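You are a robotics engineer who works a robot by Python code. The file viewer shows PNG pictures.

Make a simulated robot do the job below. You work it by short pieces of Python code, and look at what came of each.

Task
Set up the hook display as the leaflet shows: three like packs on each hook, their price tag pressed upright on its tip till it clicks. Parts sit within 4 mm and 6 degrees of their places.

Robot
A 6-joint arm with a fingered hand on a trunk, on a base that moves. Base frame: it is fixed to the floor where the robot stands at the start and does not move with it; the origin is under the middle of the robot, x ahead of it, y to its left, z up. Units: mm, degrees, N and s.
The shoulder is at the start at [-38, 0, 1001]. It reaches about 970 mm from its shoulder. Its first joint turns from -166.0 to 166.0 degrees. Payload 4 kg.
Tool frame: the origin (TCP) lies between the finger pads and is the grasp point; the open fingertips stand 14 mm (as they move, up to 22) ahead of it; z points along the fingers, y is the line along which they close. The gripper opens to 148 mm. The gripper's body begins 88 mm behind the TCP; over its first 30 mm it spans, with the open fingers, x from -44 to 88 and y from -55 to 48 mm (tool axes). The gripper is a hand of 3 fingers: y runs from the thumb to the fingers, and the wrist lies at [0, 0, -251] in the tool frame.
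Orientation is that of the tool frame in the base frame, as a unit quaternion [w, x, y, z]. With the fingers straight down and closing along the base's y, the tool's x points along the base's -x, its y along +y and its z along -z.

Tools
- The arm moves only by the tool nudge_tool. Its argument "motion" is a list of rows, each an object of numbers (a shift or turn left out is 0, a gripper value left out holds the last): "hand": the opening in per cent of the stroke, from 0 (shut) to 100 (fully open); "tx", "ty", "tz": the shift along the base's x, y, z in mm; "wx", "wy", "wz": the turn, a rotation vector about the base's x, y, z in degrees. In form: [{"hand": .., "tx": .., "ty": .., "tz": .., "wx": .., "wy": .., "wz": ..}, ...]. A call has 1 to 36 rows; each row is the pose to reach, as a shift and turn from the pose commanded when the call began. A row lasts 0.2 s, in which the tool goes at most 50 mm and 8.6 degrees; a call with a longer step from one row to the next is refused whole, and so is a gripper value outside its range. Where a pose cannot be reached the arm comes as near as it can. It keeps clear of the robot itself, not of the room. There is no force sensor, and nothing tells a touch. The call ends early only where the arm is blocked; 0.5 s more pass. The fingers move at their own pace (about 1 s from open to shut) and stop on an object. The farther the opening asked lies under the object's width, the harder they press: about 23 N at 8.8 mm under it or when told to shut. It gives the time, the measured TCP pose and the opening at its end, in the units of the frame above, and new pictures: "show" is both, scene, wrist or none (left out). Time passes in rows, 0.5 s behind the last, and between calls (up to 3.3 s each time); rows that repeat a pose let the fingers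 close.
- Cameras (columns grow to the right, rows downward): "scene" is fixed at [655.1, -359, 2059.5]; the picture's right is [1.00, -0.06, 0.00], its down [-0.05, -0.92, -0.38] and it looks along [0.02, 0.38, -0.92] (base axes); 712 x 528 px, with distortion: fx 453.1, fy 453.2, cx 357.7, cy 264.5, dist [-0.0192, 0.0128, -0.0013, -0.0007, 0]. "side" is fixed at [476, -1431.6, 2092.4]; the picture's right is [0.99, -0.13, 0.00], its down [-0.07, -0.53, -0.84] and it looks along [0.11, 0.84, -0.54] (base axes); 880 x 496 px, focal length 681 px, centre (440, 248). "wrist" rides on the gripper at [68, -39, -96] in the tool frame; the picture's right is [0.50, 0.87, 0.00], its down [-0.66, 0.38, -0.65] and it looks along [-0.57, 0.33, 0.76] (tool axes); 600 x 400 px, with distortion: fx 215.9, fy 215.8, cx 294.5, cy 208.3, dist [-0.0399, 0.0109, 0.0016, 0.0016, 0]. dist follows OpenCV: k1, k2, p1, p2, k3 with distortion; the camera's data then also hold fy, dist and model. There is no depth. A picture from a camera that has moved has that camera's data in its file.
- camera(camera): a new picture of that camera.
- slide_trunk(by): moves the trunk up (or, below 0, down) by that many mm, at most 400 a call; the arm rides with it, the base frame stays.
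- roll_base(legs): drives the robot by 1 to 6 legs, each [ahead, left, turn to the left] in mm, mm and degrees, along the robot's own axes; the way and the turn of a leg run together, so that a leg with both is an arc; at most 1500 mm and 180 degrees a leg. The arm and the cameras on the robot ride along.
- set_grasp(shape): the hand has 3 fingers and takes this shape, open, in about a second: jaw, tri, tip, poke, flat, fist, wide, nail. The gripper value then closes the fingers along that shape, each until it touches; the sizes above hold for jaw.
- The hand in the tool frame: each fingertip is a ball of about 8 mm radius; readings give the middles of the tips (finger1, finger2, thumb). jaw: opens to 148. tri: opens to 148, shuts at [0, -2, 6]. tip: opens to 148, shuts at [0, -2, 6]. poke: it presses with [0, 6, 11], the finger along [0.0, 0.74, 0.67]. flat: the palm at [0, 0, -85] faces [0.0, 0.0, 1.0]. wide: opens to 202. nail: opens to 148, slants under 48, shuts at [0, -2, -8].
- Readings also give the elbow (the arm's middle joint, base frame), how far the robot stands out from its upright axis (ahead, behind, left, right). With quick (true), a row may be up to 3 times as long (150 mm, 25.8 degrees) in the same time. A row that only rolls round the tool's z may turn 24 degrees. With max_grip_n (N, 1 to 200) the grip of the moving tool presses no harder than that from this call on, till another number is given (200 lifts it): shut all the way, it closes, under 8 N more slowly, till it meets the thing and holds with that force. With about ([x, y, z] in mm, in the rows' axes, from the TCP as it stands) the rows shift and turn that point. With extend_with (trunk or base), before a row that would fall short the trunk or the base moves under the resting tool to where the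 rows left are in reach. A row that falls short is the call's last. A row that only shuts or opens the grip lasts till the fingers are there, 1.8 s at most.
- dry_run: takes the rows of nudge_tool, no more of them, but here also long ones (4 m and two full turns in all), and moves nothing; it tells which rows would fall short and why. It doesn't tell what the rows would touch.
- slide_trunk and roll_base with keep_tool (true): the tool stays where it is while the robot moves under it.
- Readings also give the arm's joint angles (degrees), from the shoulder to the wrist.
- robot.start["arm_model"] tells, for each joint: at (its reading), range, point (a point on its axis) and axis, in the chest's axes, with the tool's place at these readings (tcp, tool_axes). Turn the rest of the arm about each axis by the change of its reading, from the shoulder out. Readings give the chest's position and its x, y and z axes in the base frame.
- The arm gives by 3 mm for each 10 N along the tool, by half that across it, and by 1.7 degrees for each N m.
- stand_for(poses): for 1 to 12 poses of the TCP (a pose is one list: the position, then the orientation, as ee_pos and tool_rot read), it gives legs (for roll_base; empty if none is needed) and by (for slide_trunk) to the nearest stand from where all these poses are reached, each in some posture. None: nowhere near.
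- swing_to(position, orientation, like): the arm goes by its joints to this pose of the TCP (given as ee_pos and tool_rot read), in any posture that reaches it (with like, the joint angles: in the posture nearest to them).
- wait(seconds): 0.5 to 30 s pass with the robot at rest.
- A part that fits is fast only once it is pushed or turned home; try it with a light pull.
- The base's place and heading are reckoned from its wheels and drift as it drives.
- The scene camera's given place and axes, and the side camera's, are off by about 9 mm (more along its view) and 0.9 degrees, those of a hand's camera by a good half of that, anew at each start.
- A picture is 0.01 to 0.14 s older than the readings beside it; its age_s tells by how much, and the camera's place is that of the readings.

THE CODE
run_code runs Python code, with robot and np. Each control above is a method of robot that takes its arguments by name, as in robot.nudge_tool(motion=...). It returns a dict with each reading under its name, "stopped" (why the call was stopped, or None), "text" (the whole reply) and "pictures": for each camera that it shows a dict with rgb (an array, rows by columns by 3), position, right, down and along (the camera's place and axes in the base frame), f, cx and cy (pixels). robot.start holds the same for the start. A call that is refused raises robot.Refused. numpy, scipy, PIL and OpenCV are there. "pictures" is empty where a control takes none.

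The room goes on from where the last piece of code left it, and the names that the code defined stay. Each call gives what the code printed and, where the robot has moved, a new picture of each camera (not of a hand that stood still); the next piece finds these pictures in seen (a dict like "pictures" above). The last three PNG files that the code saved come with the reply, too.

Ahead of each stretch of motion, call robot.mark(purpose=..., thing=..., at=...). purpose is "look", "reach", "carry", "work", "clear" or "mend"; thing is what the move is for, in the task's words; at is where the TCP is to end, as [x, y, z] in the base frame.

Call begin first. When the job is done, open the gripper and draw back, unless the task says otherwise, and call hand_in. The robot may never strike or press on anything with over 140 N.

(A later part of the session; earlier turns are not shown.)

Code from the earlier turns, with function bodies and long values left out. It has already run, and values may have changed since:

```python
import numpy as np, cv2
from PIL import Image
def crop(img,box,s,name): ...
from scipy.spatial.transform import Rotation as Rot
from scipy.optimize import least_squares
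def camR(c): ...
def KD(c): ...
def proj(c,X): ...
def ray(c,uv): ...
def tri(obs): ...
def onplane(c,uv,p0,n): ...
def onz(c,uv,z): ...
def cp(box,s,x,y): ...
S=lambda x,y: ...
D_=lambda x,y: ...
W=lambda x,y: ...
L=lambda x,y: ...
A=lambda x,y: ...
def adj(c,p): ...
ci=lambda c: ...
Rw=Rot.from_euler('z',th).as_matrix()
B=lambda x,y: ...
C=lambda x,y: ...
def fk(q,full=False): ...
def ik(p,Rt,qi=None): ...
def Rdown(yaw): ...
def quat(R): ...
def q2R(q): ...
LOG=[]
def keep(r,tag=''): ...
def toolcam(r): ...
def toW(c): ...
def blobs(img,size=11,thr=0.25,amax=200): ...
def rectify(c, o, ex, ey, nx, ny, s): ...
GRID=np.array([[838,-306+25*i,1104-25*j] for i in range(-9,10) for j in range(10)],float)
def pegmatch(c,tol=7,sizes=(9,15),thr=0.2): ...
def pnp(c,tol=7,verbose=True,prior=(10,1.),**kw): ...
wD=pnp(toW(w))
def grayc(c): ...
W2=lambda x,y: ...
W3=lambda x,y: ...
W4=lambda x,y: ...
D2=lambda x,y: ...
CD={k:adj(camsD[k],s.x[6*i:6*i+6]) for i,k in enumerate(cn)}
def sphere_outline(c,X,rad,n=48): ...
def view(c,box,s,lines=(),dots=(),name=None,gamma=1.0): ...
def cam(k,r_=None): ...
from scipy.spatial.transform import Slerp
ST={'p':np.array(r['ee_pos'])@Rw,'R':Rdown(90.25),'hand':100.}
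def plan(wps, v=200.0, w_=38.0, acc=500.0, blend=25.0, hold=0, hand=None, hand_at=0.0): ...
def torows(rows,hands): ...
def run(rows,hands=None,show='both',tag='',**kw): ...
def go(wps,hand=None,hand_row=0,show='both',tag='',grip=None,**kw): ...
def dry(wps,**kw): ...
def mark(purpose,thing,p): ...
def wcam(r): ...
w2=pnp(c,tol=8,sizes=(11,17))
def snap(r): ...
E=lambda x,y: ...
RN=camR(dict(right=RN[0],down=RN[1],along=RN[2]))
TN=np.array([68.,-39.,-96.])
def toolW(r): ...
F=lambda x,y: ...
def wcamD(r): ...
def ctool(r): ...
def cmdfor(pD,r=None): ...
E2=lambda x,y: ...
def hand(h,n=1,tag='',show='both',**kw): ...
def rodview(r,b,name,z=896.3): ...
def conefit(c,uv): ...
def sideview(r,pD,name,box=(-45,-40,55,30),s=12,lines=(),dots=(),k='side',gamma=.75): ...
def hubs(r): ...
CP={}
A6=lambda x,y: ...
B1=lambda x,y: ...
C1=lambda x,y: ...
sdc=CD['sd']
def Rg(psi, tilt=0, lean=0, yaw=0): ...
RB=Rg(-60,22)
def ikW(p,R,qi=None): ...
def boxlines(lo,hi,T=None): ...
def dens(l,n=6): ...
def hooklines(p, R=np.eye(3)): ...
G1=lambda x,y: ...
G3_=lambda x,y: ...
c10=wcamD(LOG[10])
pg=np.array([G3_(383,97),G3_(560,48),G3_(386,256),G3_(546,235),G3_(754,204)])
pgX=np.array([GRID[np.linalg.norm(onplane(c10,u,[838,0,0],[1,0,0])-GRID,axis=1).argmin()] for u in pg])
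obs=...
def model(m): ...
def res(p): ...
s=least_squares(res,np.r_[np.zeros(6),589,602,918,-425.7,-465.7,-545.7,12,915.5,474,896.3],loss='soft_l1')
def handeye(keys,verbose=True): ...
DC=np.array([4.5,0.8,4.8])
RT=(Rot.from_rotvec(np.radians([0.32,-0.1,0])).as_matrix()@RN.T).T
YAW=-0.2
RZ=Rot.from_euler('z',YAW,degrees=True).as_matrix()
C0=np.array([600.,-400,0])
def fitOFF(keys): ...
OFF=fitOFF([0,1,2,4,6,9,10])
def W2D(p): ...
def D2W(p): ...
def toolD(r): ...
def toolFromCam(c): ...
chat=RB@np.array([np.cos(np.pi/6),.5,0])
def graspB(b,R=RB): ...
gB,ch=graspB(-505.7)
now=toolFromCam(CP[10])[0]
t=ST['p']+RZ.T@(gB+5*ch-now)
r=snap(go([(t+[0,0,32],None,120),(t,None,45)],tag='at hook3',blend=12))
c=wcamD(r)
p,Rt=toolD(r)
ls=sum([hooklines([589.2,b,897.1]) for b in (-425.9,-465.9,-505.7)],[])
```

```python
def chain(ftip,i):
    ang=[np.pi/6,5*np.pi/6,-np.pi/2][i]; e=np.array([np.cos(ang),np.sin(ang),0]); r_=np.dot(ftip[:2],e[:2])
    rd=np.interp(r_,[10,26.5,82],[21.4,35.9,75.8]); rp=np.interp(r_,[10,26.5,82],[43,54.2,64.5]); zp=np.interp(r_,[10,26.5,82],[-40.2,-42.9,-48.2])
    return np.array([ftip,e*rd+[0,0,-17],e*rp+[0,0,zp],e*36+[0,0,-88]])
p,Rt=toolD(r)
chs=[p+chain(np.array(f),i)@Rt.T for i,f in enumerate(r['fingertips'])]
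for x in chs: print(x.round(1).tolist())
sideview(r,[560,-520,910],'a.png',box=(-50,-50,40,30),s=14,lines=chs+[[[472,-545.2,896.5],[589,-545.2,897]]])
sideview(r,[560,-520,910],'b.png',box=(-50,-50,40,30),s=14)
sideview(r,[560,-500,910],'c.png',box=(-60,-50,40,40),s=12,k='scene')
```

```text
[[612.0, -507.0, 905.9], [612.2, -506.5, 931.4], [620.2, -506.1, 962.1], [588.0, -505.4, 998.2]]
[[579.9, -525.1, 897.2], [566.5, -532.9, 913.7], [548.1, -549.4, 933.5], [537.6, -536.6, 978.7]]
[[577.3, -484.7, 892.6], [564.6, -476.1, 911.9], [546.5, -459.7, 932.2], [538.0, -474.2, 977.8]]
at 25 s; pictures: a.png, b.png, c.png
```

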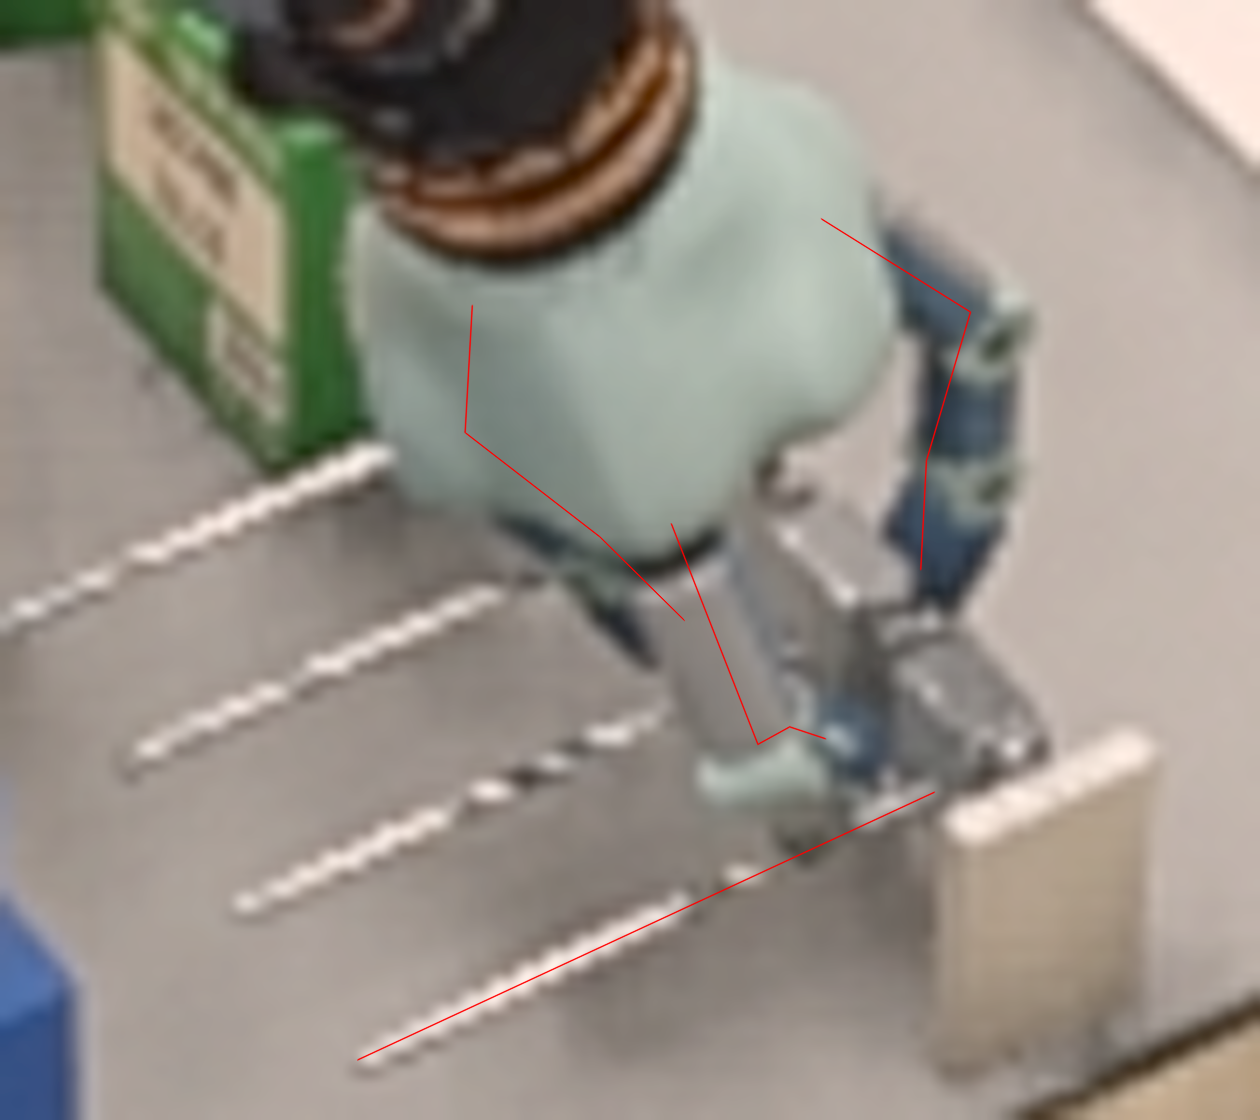

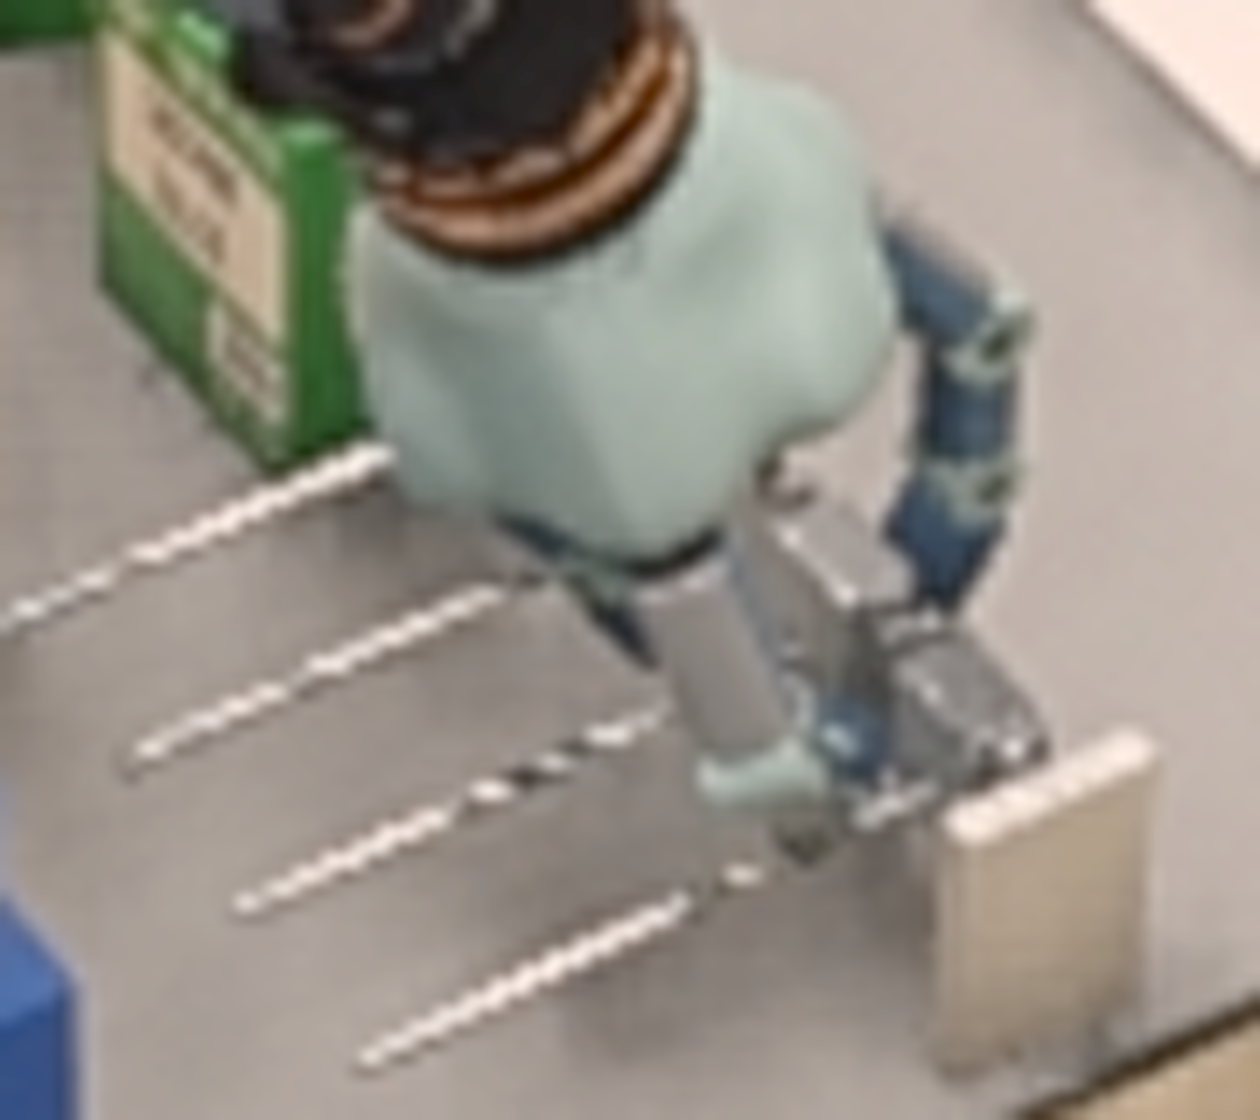

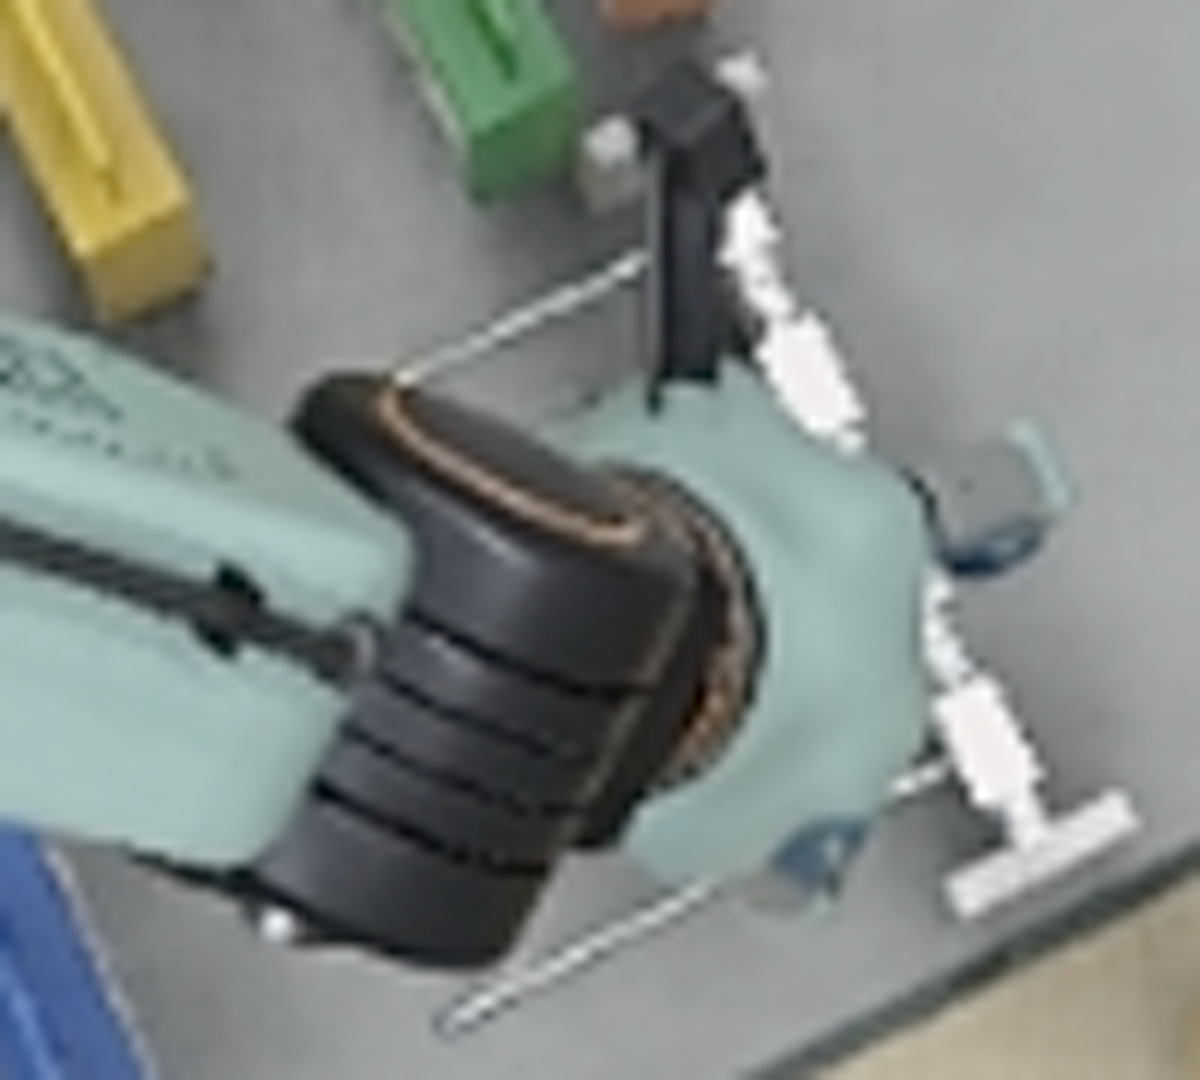

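```python
cd=cam('side',r); u0=proj(cd,[560,-520,910])[0]; bx=(int(u0[0]-50),int(u0[1]-50)); SS=lambda x,y:cp(bx,14,x,y)
c=wcamD(r); print(hubs(r))
hb=sorted([h for h in hubs(r) if h[0]>300],key=lambda h:h[0])
side_hat=np.cross(Rt[:,2],Rt@np.array([np.cos(np.pi/6),.5,0])); print(side_hat)
for nm_,uvw,uvs_ in (('DIP',(359.4,182.3),SS(993,487)),('PIP',(417.0,221.0),SS(997,342))):
    for w_ in (6,8,10,12):
        x1=onplane(c,uvw,p-w_*side_hat*np.sign(-side_hat[1]),side_hat); x2=onplane(cd,uvs_,p+w_*side_hat*np.sign(-side_hat[1]),side_hat)
        f=lambda x:((Rt.T@(x-p))@np.array([[np.cos(np.pi/6),0],[.5,0],[0,1]])).round(1)
        print(nm_,w_,f(x1),f(x2))
```

```text
[(np.float64(232.3252032520325), np.float64(172.91056910569105), 123), (np.float64(359.1862745098039), np.float64(182.36274509803923), 102), (np.float64(229.81147540983608), np.float64(191.99180327868854), 122), (np.float64(153.82119205298014), np.float64(218.18211920529802), 604), (np.float64(417.2238805970149), np.float64(221.73134328358208), 335), (np.float64(284.2368421052632), np.float64(228.72368421052633), 76), (np.float64(317.9078947368421), np.float64(241.69736842105263), 76), (np.float64(507.953125), np.float64(282.546875), 128), (np.float64(173.6688596491228), np.float64(349.64473684210526), 456), (np.float64(155.94756554307116), np.float64(395.5917602996255), 267)]
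[-0. -1.  0.]
DIP 6 [41.3 -7.7] [41.1 -7.1]
DIP 8 [ 41.4 -10.3] [40.6 -9.8]
DIP 10 [ 41.4 -13. ] [ 40.  -12.5]
DIP 12 [ 41.5 -15.6] [ 39.5 -15.3]
PIP 6 [ 53.9 -39.8] [ 53. -39.]
PIP 8 [ 53.6 -41.4] [ 52.5 -41.6]
PIP 10 [ 53.2 -43. ] [ 51.9 -44.3]
PIP 12 [ 52.9 -44.7] [ 51.4 -46.9]
at 25 s; pictures: none, as the robot has not moved
```

```python
t=ST['p']-RZ.T@(5*ch); p0=ST['p'].copy(); R0=ST['R'].copy()
mark('reach','hook',t)
r=snap(run([((p0+t)/2,R0),(t,R0),(t,R0)],[19,13,None],tag='half close hook3'))
print(toolD(r)[0],r['fingertips'])
def hookview(r,name,bs=(-425.9,-465.9,-505.7),box=(190,110,370,290),s=7):
    c=wcamD(r); p,Rt=toolD(r)
    print('tips D',(p+np.array(r['fingertips'])@Rt.T).round(1).tolist())
    ls=sum([hooklines([589.2,b,897.1]) for b in bs],[])
    view(c,box,s,[proj(c,dens(l)) for l in ls],[proj(c,p+Rt@x)[0] for x in np.array(r['fingertips'])],name=name,gamma=.9)
hookview(r,'a.png')
```

```text
[12] half close hook3 t=25.6 rows=3 cmd [ 580.7 -507.4  889.6] meas-cmd [ 3.1 -2.8  1.3] rot [-0.13, -0.05, 0.18] gap 25.9 stopped None
[ 587.1 -506.3  896.5] [[19.3, 10.9, 4.8], [-9.0, 4.1, 1.1], [0.3, -11.4, 0.9]]
tips D [[609.4, -506.1, 900.4], [582.2, -514.3, 893.4], [582.4, -496.3, 893.6]]
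at 26 s; pictures: scene, wrist, side, a.png
```

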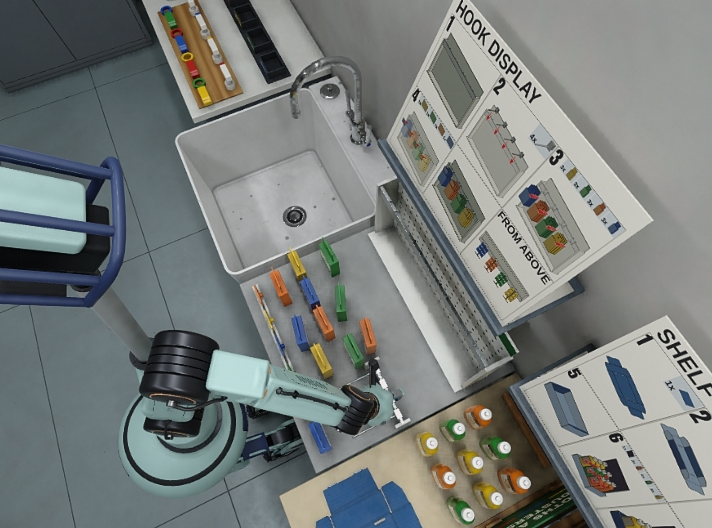

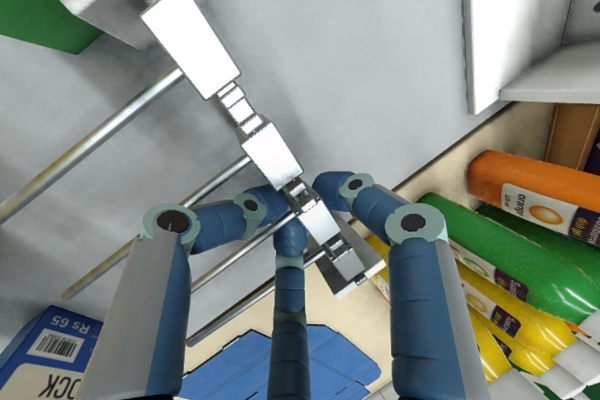

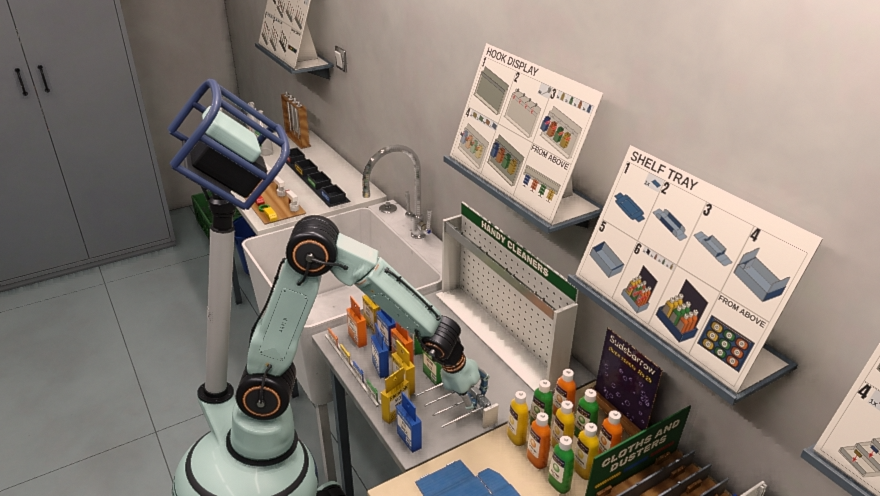

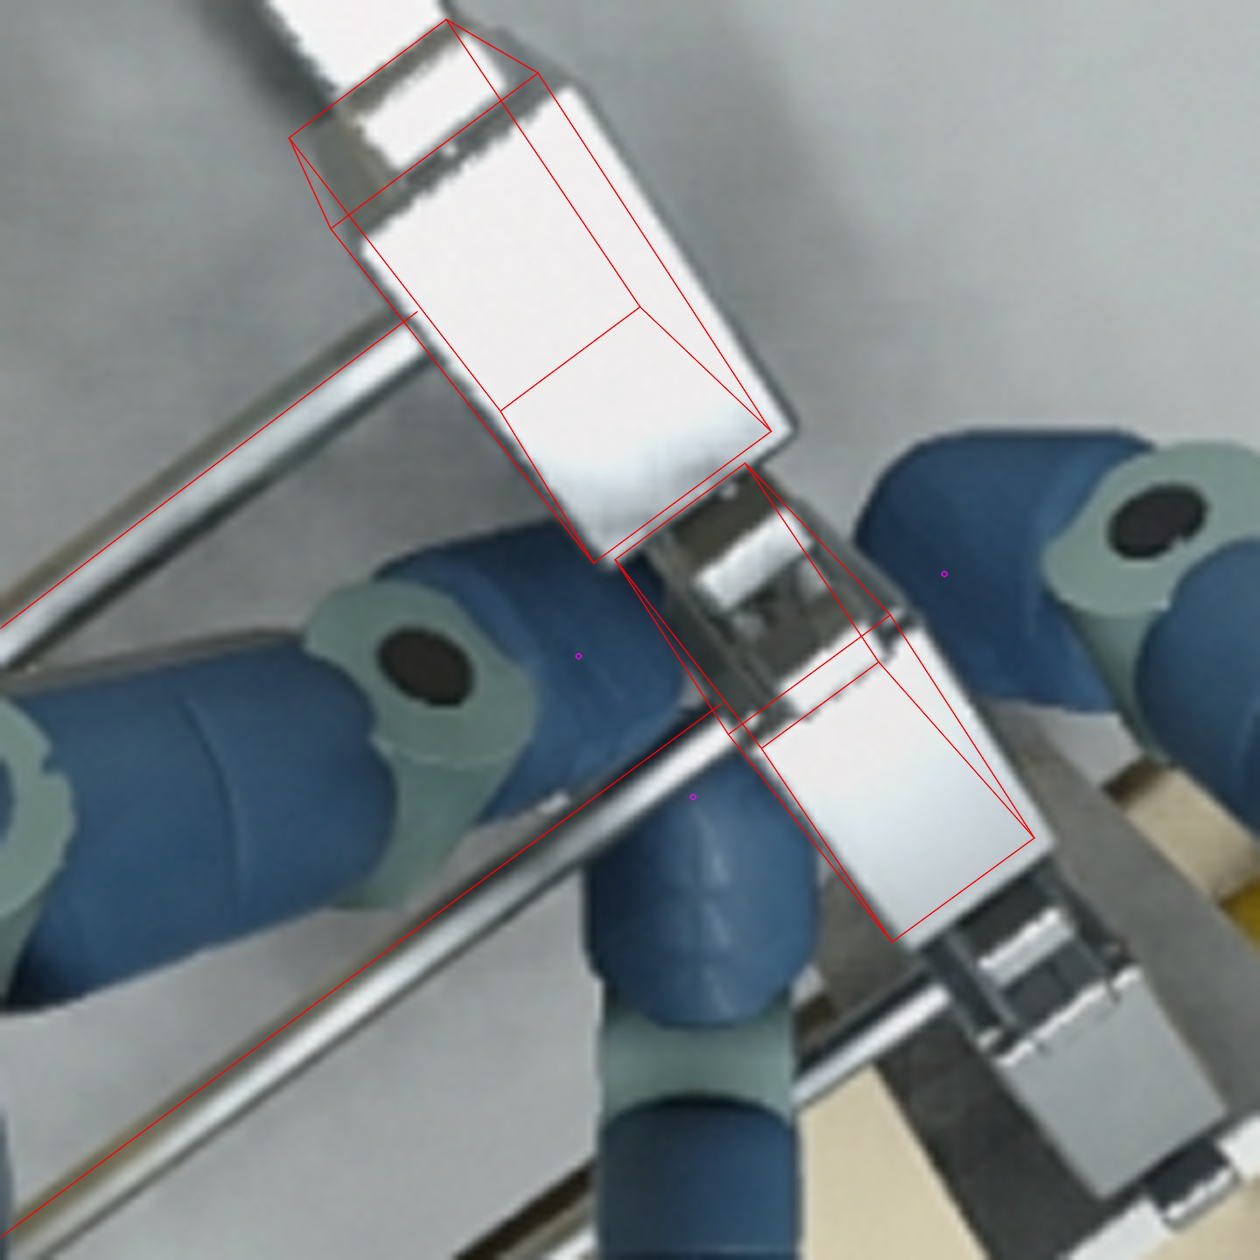

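```python
t=ST['p']+[2.7,0,-0.5]; R0=ST['R'].copy()
r=snap(run([(t,R0),(t,R0),(t,R0)],[0,None,None],tag='grip hook3',max_grip_n=14))
print(toolD(r)[0],r['fingertips'])
hookview(r,'a.png')
```

```text
[13] grip hook3 t=26.4 rows=3 cmd [ 583.4 -507.4  889.1] meas-cmd [ 1.  -1.7  1.5] rot [-0.02, 0.07, 0.2] gap 24.9 stopped None
[ 587.7 -506.   895.5] [[18.0, 9.8, 4.5], [-9.4, 2.8, 0.7], [0.2, -10.0, 1.5]]
tips D [[608.4, -505.5, 899.1], [581.8, -513.1, 892.4], [583.8, -497.3, 892.3]]
at 26 s; pictures: scene, wrist, side, a.png
```

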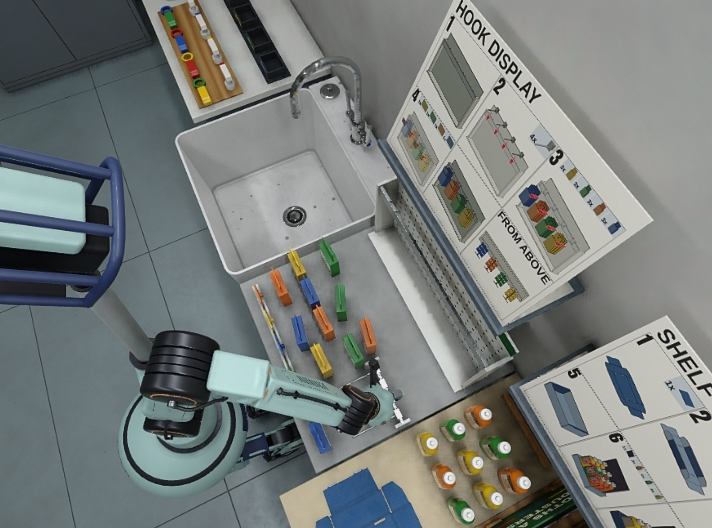

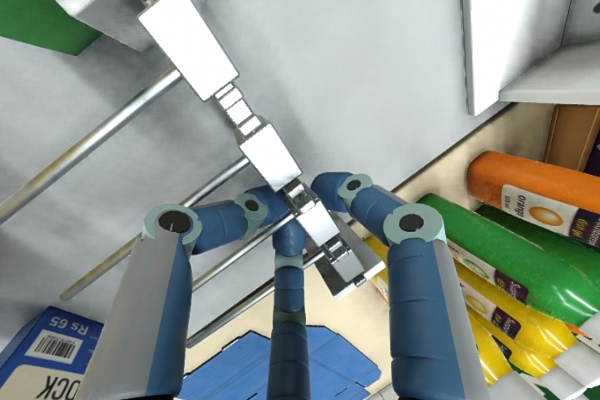

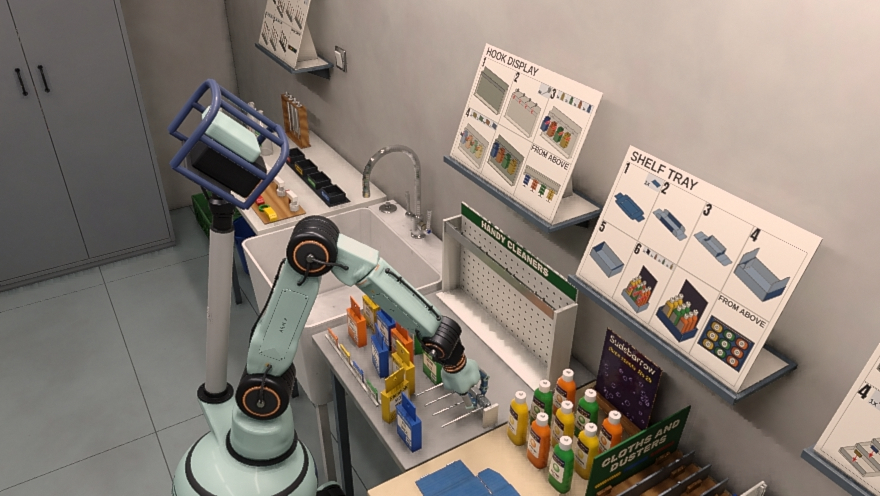

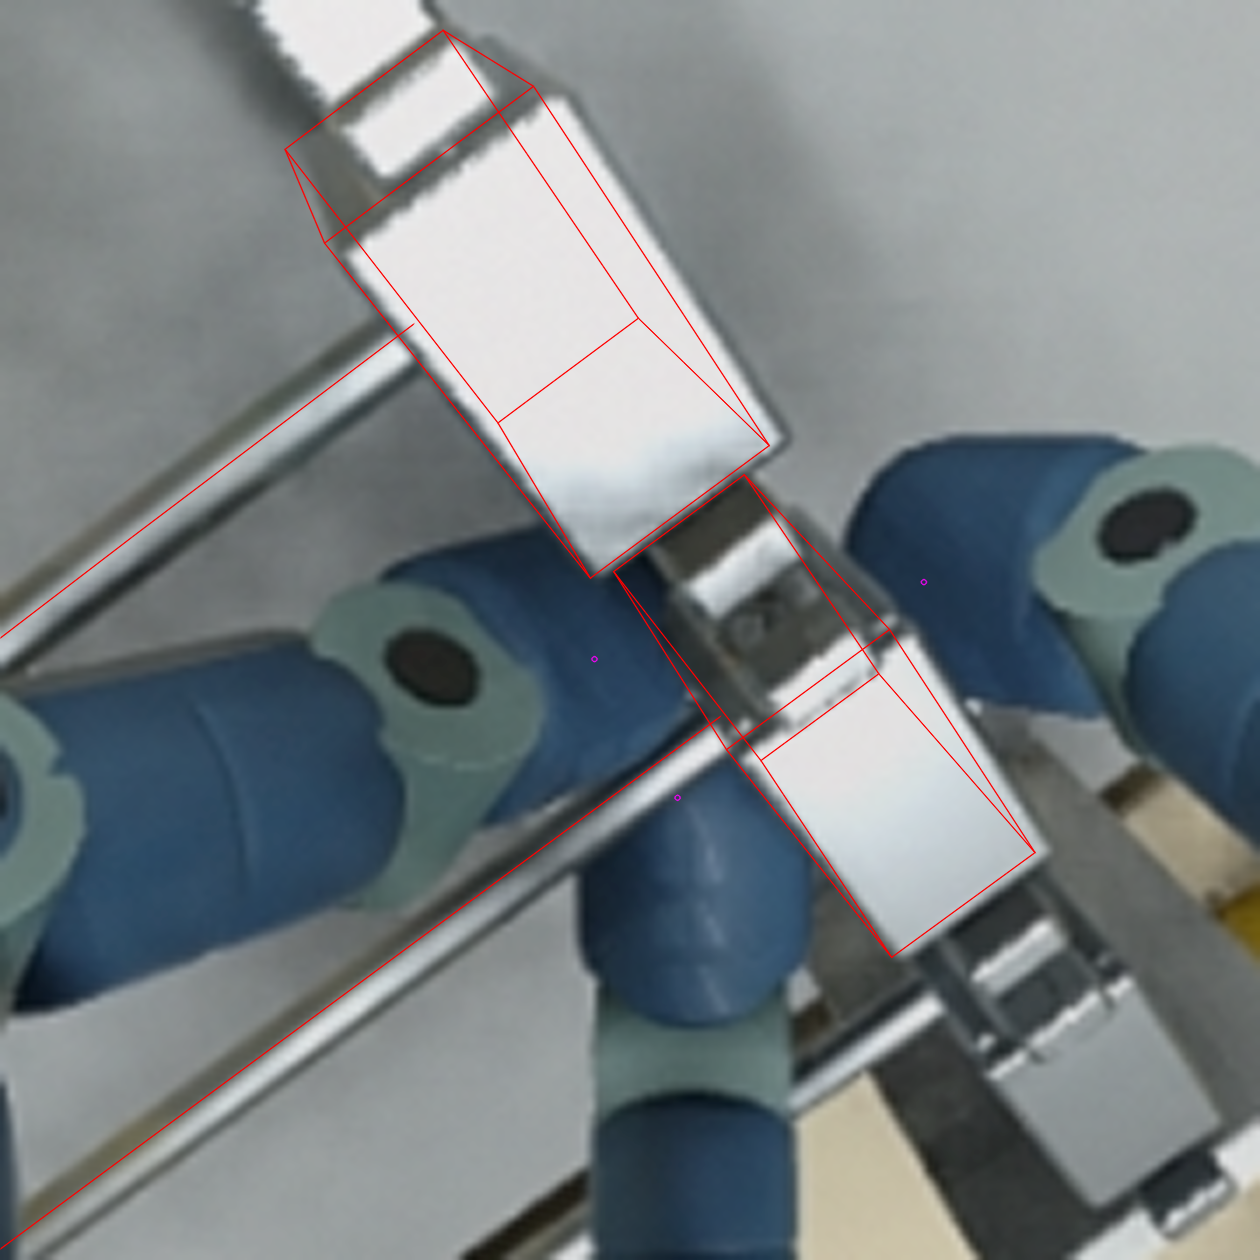

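```python
t=ST['p']+[0.8,0,45]
mark('carry','hook',[772,-367,1090])
r=snap(go([(ST['p']+[0.8,0,6],None,30),(t,None,60)],tag='lift hook3',blend=3))
print(toolD(r)[0],r['fingertips'])
c=wcamD(r)
ls=hooklines([589.2,-505.7,897.1+45])
view(c,(150,150,380,340),6,[proj(c,dens(l)) for l in ls],name='a.png',gamma=.9)
sideview(r,[540,-506,940],'b.png',box=(-45,-40,50,35),s=13,lines=ls)
```

```text
[14] lift hook3 t=27.9 rows=5 cmd [ 584.2 -507.4  934.1] meas-cmd [ 0.7 -1.4  0.6] rot [-0.11, -0.06, 0.08] gap 24.0 stopped None
[ 588.3 -505.5  940.8] [[17.0, 10.2, 5.5], [-9.9, 2.8, 0.6], [-0.9, -11.9, 2.1]]
at 28 s; pictures: scene, wrist, side, a.png, b.png
```

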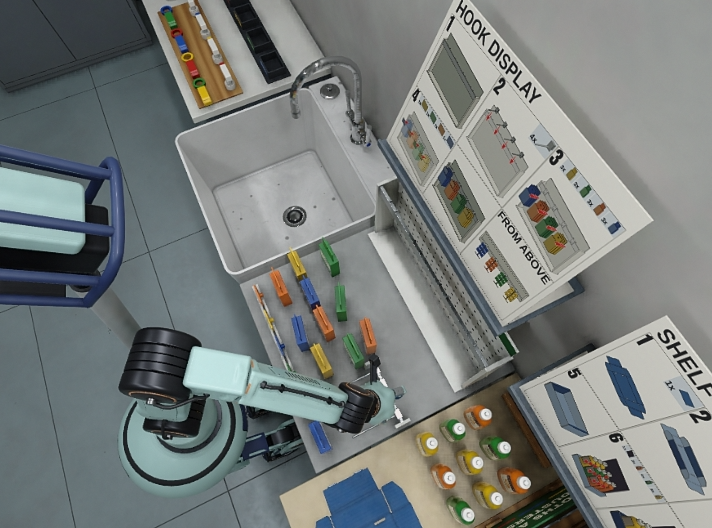

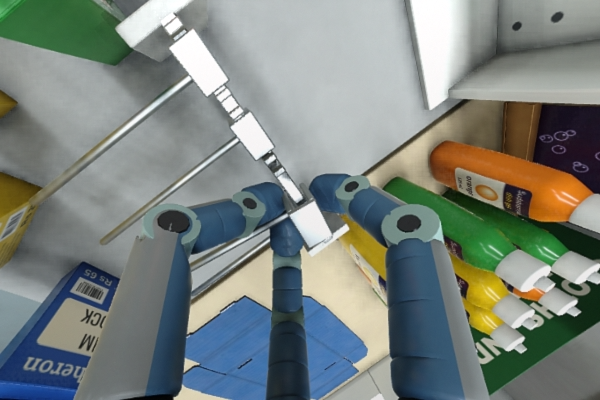

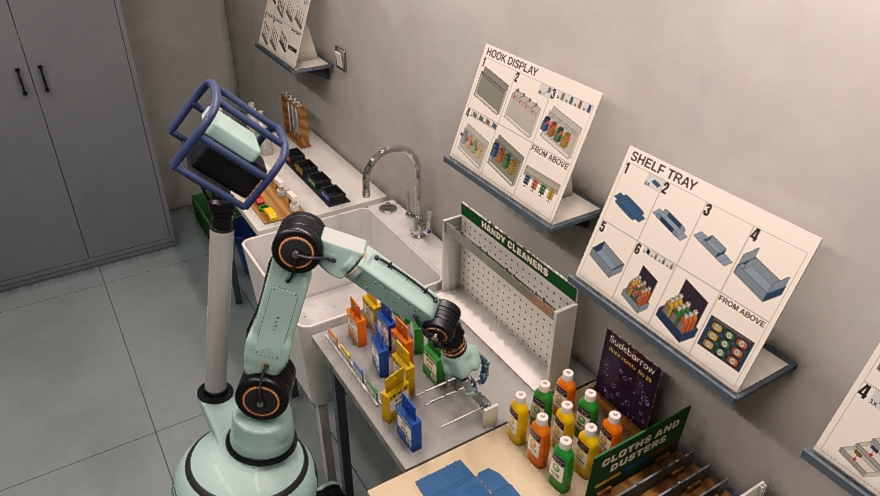

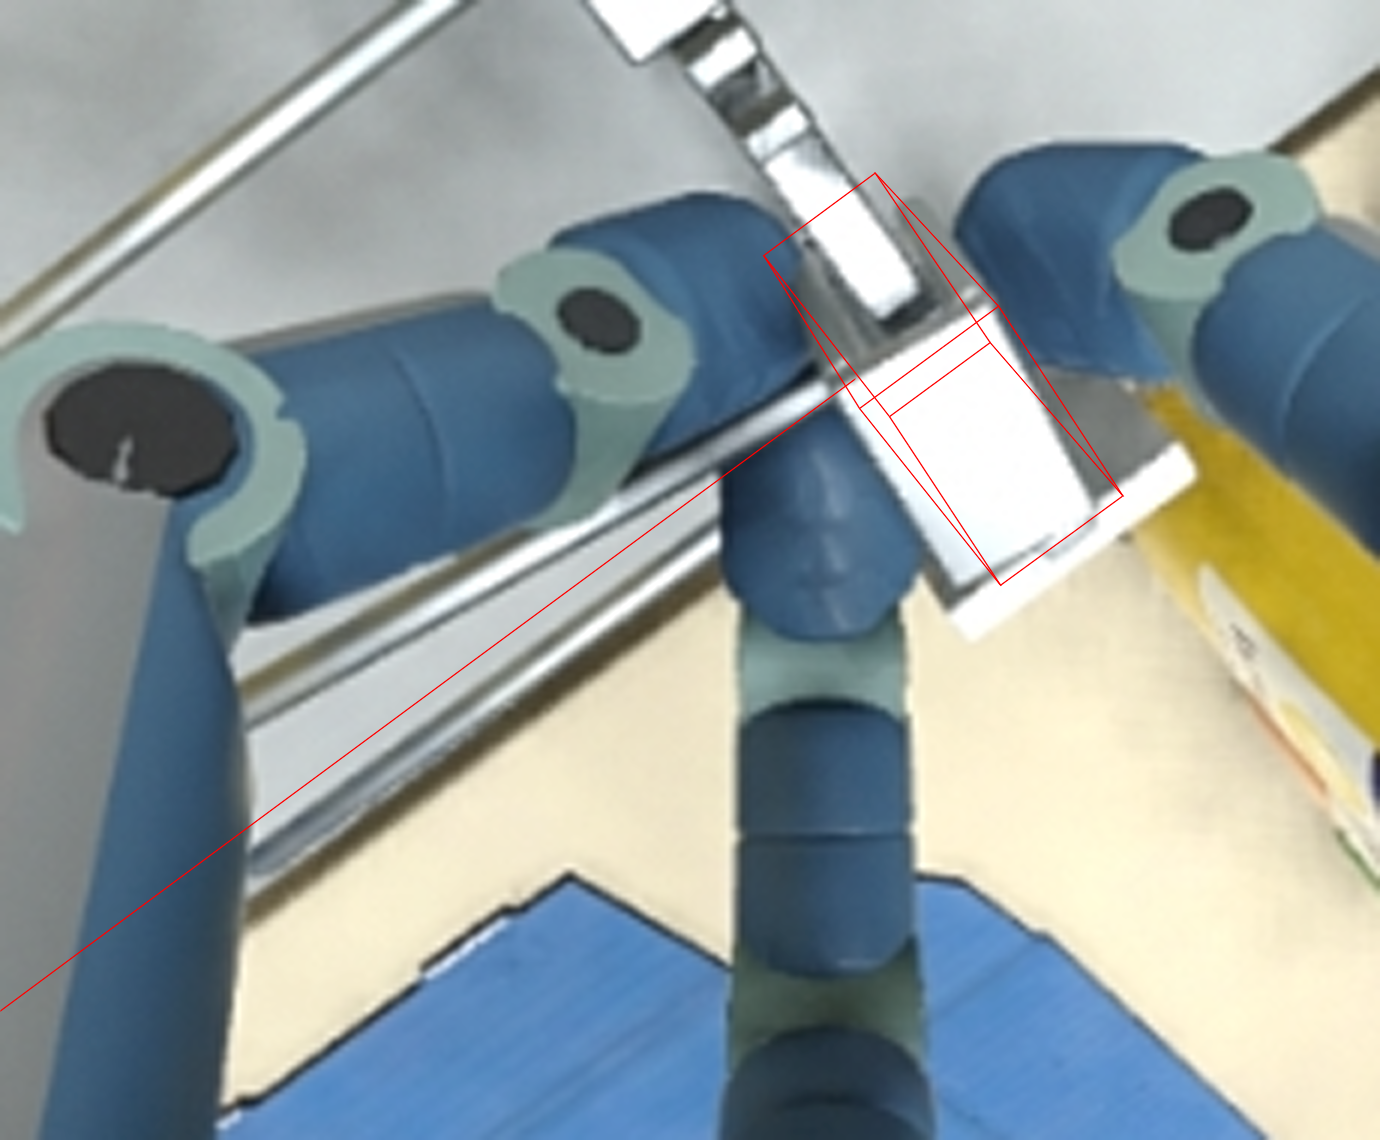

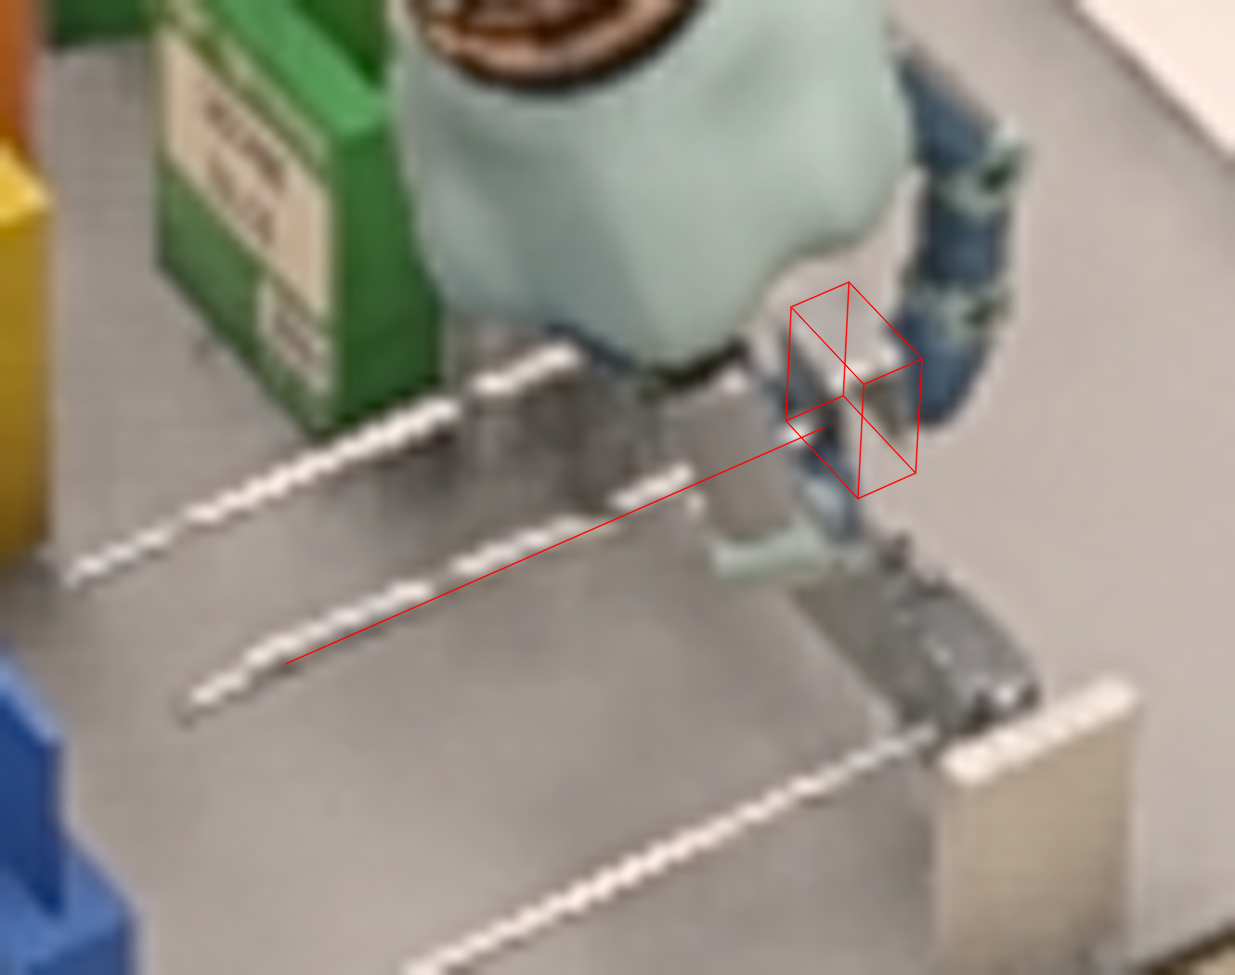

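```python
HW,HT,HU,HD=11.8,13.3,20.9,7.8
HP={'tfl':[0,HW,HU],'tbl':[HT,HW,HU],'tbr':[HT,-HW,HU],'tfr':[0,-HW,HU],'bbl':[HT,HW,-HD],'bfl':[0,HW,-HD],'bbr':[HT,-HW,-HD],'bfr':[0,-HW,-HD],'tip':[-116.5,0,0]}
def linedist(c,A_,B_,uv):
    n=np.cross(A_-c['position'],B_-c['position']); n/=np.linalg.norm(n)
    return np.atleast_2d(ray(c,np.array(uv)))@n*c['f']
def fithook(ptsobs,rodobs,p0,verbose=True,sp=2.0):
    def pose(x): return p0+x[:3],Rot.from_rotvec(np.radians(x[3:])).as_matrix()
    def res(x):
        p,R=pose(x); o=[]
        for c,k,uv,sg in ptsobs: o+=list((proj(c,p+R@HP[k])[0]-uv)/sg)
        for c,uv,sg in rodobs: o+=list(linedist(c,p,p+R@HP['tip'],uv)/sg)
        return np.r_[o,x[:3]/sp,x[3:]/8]
    s=least_squares(res,np.zeros(6),loss='soft_l1'); sd_=np.sqrt(np.diag(np.linalg.inv(s.jac.T@s.jac)))
    if verbose: print('hook',pose(s.x)[0],'rot',s.x[3:].round(1),'sd',sd_.round(1),'res',s.fun[:-6].round(1))
    return pose(s.x)
H=lambda x,y:cp((150,150),6,x,y)
c=wcamD(r); cd=cam('side',r); u0=proj(cd,[540,-506,940])[0]; bx=(int(u0[0]-45),int(u0[1]-40))
hp,hR=fithook([(c,'tfl',H(838,386),.5),(c,'tbl',H(992,302),.5),(c,'tbr',H(1095,510),.5),(c,'tfr',H(955,585),.5),(c,'bbl',H(917,196),.7)],[(c,[H(800,402),H(560,540),H(250,708)],.3),(cd,[cp(bx,13,262,655),cp(bx,13,795,436)],.6)],np.array([589.2,-505.7,942.1]))
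ls=hooklines(hp,hR)
view(c,(170,160,360,290),7,[proj(c,dens(l)) for l in ls],name='a.png',gamma=.9)
# rail
for n_,o in {'rail L top front':[(wD,W2(1092,830)),(sdc,D2(131,222))],'rail L bot front':[(wD,W2(1077,762)),(sdc,D2(126,290))]}.items(): print(n_,*tri(o))
ims=[rectify(c_,[780,-100,1135],[0,-1,0],[0,0,-1],420,55,3.3) for c_ in (CD['w0'],wD,CD['sd'],w2)]
Image.fromarray(np.vstack(ims)).save('b.png')
```

```text
hook [ 588.7 -506.6  939.8] rot [-4.9 -3.5 -6.5] sd [0.3 0.6 0.8 0.7 0.6 0.4] res [ 0.5 -0.4 -0.6 -0.3 -0.   1.3  1.6  1.2 -4.6 -3.5  0.4 -1.8  0.3  0.2  1.7]
rail L top front [ 785.9  -59.4 1112.8] [array([-0.4, -0.9]), array([-0.1, -0.7])]
rail L bot front [ 780.1  -66.4 1087.7] [array([-0. , -0.1]), array([ 0. , -0.1])]
at 28 s; pictures: a.png, b.png
```

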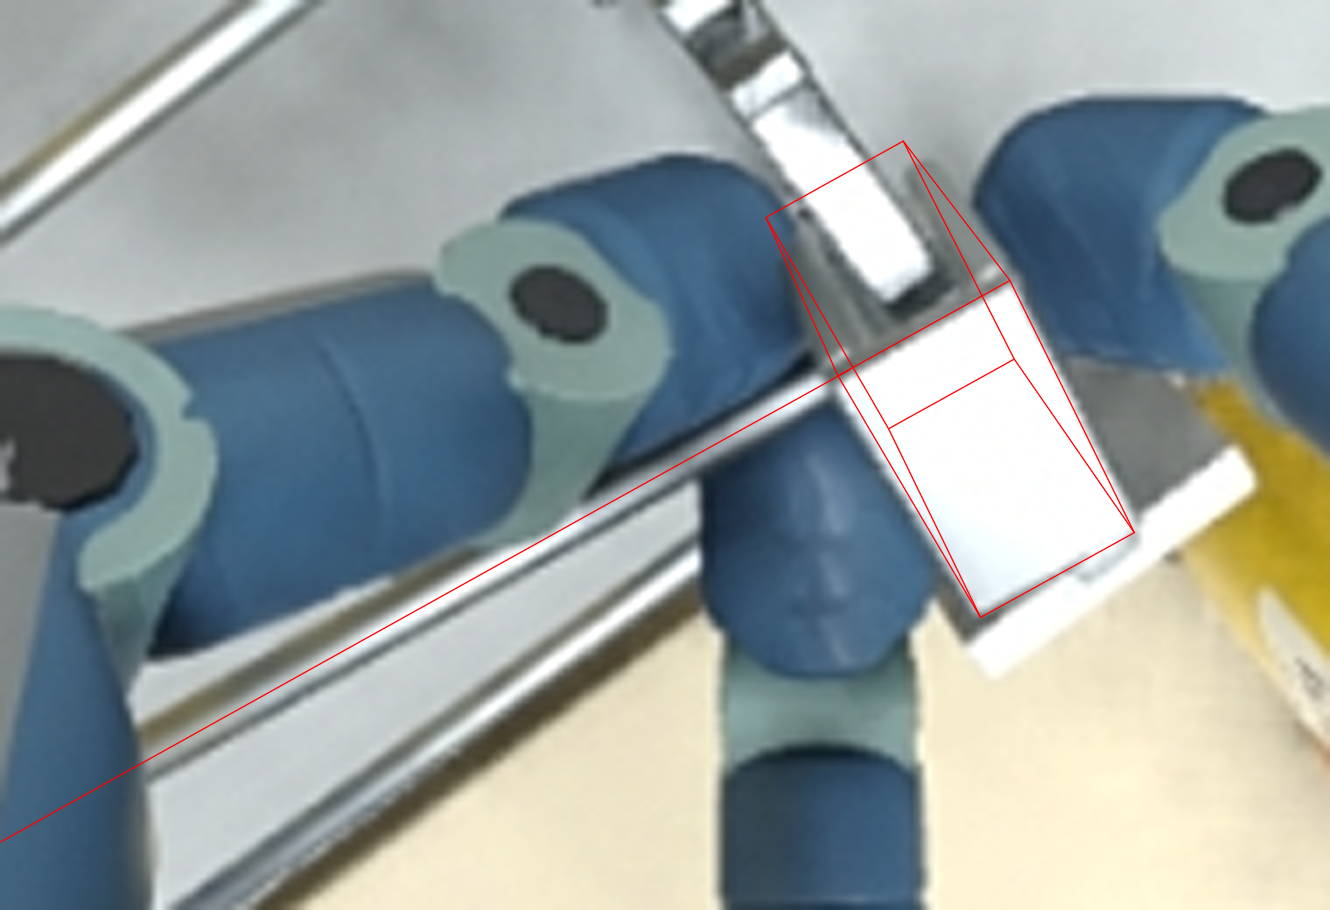

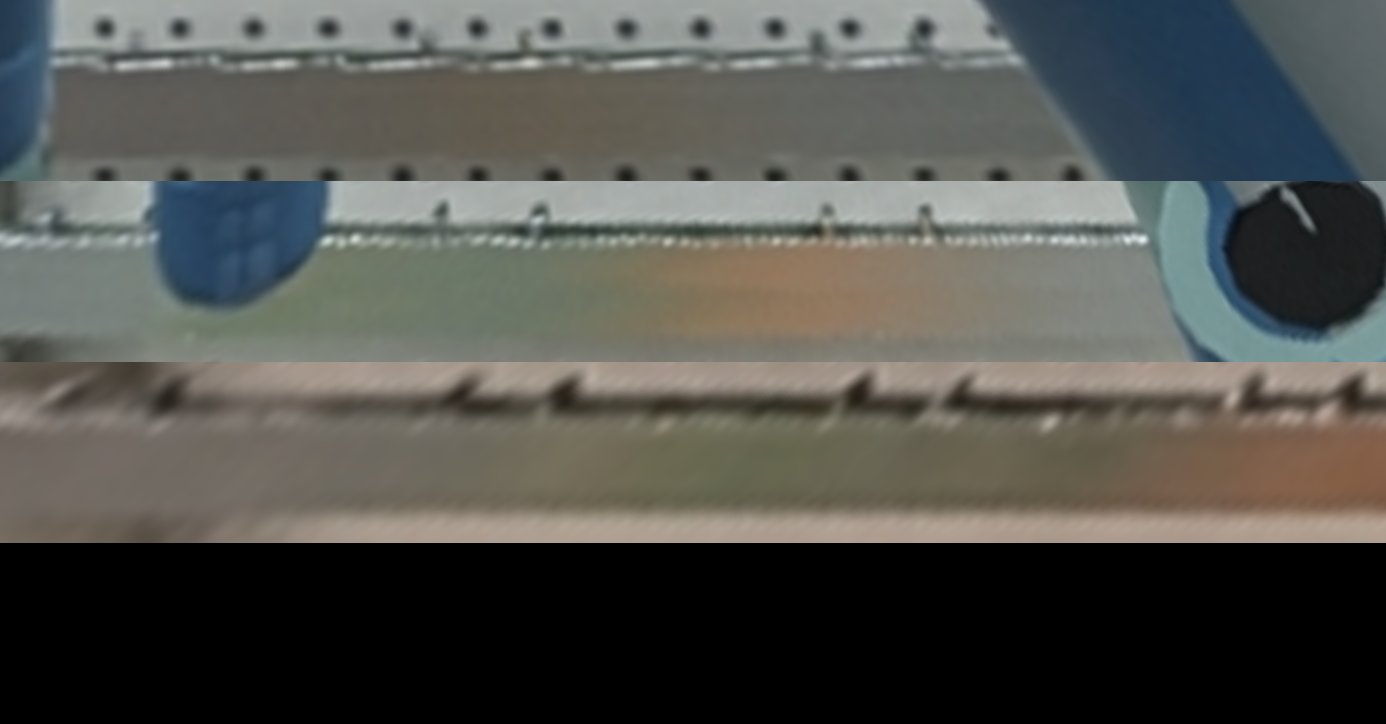

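```python
hp,hR=fithook([(c,'tfl',H(838,386),.5),(c,'tbl',H(992,302),.5),(c,'tbr',H(1095,510),.5),(c,'tfr',H(955,585),.5)],[(c,[H(800,402),H(560,540),H(250,708)],.3),(cd,[cp(bx,13,262,655),cp(bx,13,795,436)],.6)],np.array([589.2,-505.7,942.1]))
def inhand(r,hp,hR,c=None):
    p,Rt=toolFromCam(c) if c else toolD(r); return Rt.T@(hp-p),Rt.T@hR
IH=inhand(r,hp,hR)
BIAS=np.array([-0.5,-0.7,1.0])
def toolfor(IH,pD,RD=np.eye(3)):
    Rt=RD@IH[1].T; return D2W(np.array(pD,float)-Rt@IH[0]-BIAS),RZ.T@Rt
t,Rt_=toolfor(IH,[777.7,-365.5,1142]); print(t,Rt_[:,2].round(2).tolist(),'wrist',t-251*Rt_[:,2])
Rm=Slerp([0,1],Rot.from_matrix([ST['R'],Rt_]))(0.3).as_matrix()
wps=[([600,-500,1020],Rm),([728,-385,1152],Rt_),(t,Rt_,80)]
print(dry(wps))
mark('carry','hook',t-[0,0,43])
r=snap(go(wps,tag='hook3 above slot3',blend=30,v=180))
print(toolD(r)[0],r['fingertips'])
c=wcamD(r); p,Rt=toolD(r)
ls=hooklines(p+Rt@IH[0],Rt@IH[1])+boxlines([781,-480,1087],[787,-300,1117])
view(c,(170,70,400,300),6,[proj(c,dens(l)) for l in ls],name='a.png',gamma=.9)
sideview(r,[740,-366,1130],'b.png',box=(-45,-50,50,35),s=13,lines=ls)
```

```text
hook [ 588.7 -506.2  940.1] rot [-4.4 -3.4 -6.4] sd [0.3 0.6 0.8 0.7 0.6 0.4] res [ 0.3 -0.2 -0.6 -0.3 -0.   1.1  1.6  1.1 -0.4 -2.1  0.6 -0.   1.4]
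[ 773.4 -365.9 1136.7] [0.31, 0.11, -0.94] wrist [ 694.6 -394.  1373.3]
every row is in reach
fingertips at the last pose, as now bent (base frame): [[873.0, -21.0, 1139.0], [853.0, -40.0, 1134.0], [846.0, -24.0, 1135.0]]
[15] hook3 above slot3 t=30.8 rows=13 cmd [ 773.4 -365.9 1136.7] meas-cmd [-0.1 -1.2  0.4] rot [-0.11, -0.06, -0.19] gap 24.2 stopped None
[ 777.1 -364.8 1142.7] [[17.6, 9.0, 5.9], [-9.5, 3.5, 0.9], [-0.9, -11.9, 2.1]]
at 31 s; pictures: scene, wrist, side, a.png, b.png
```

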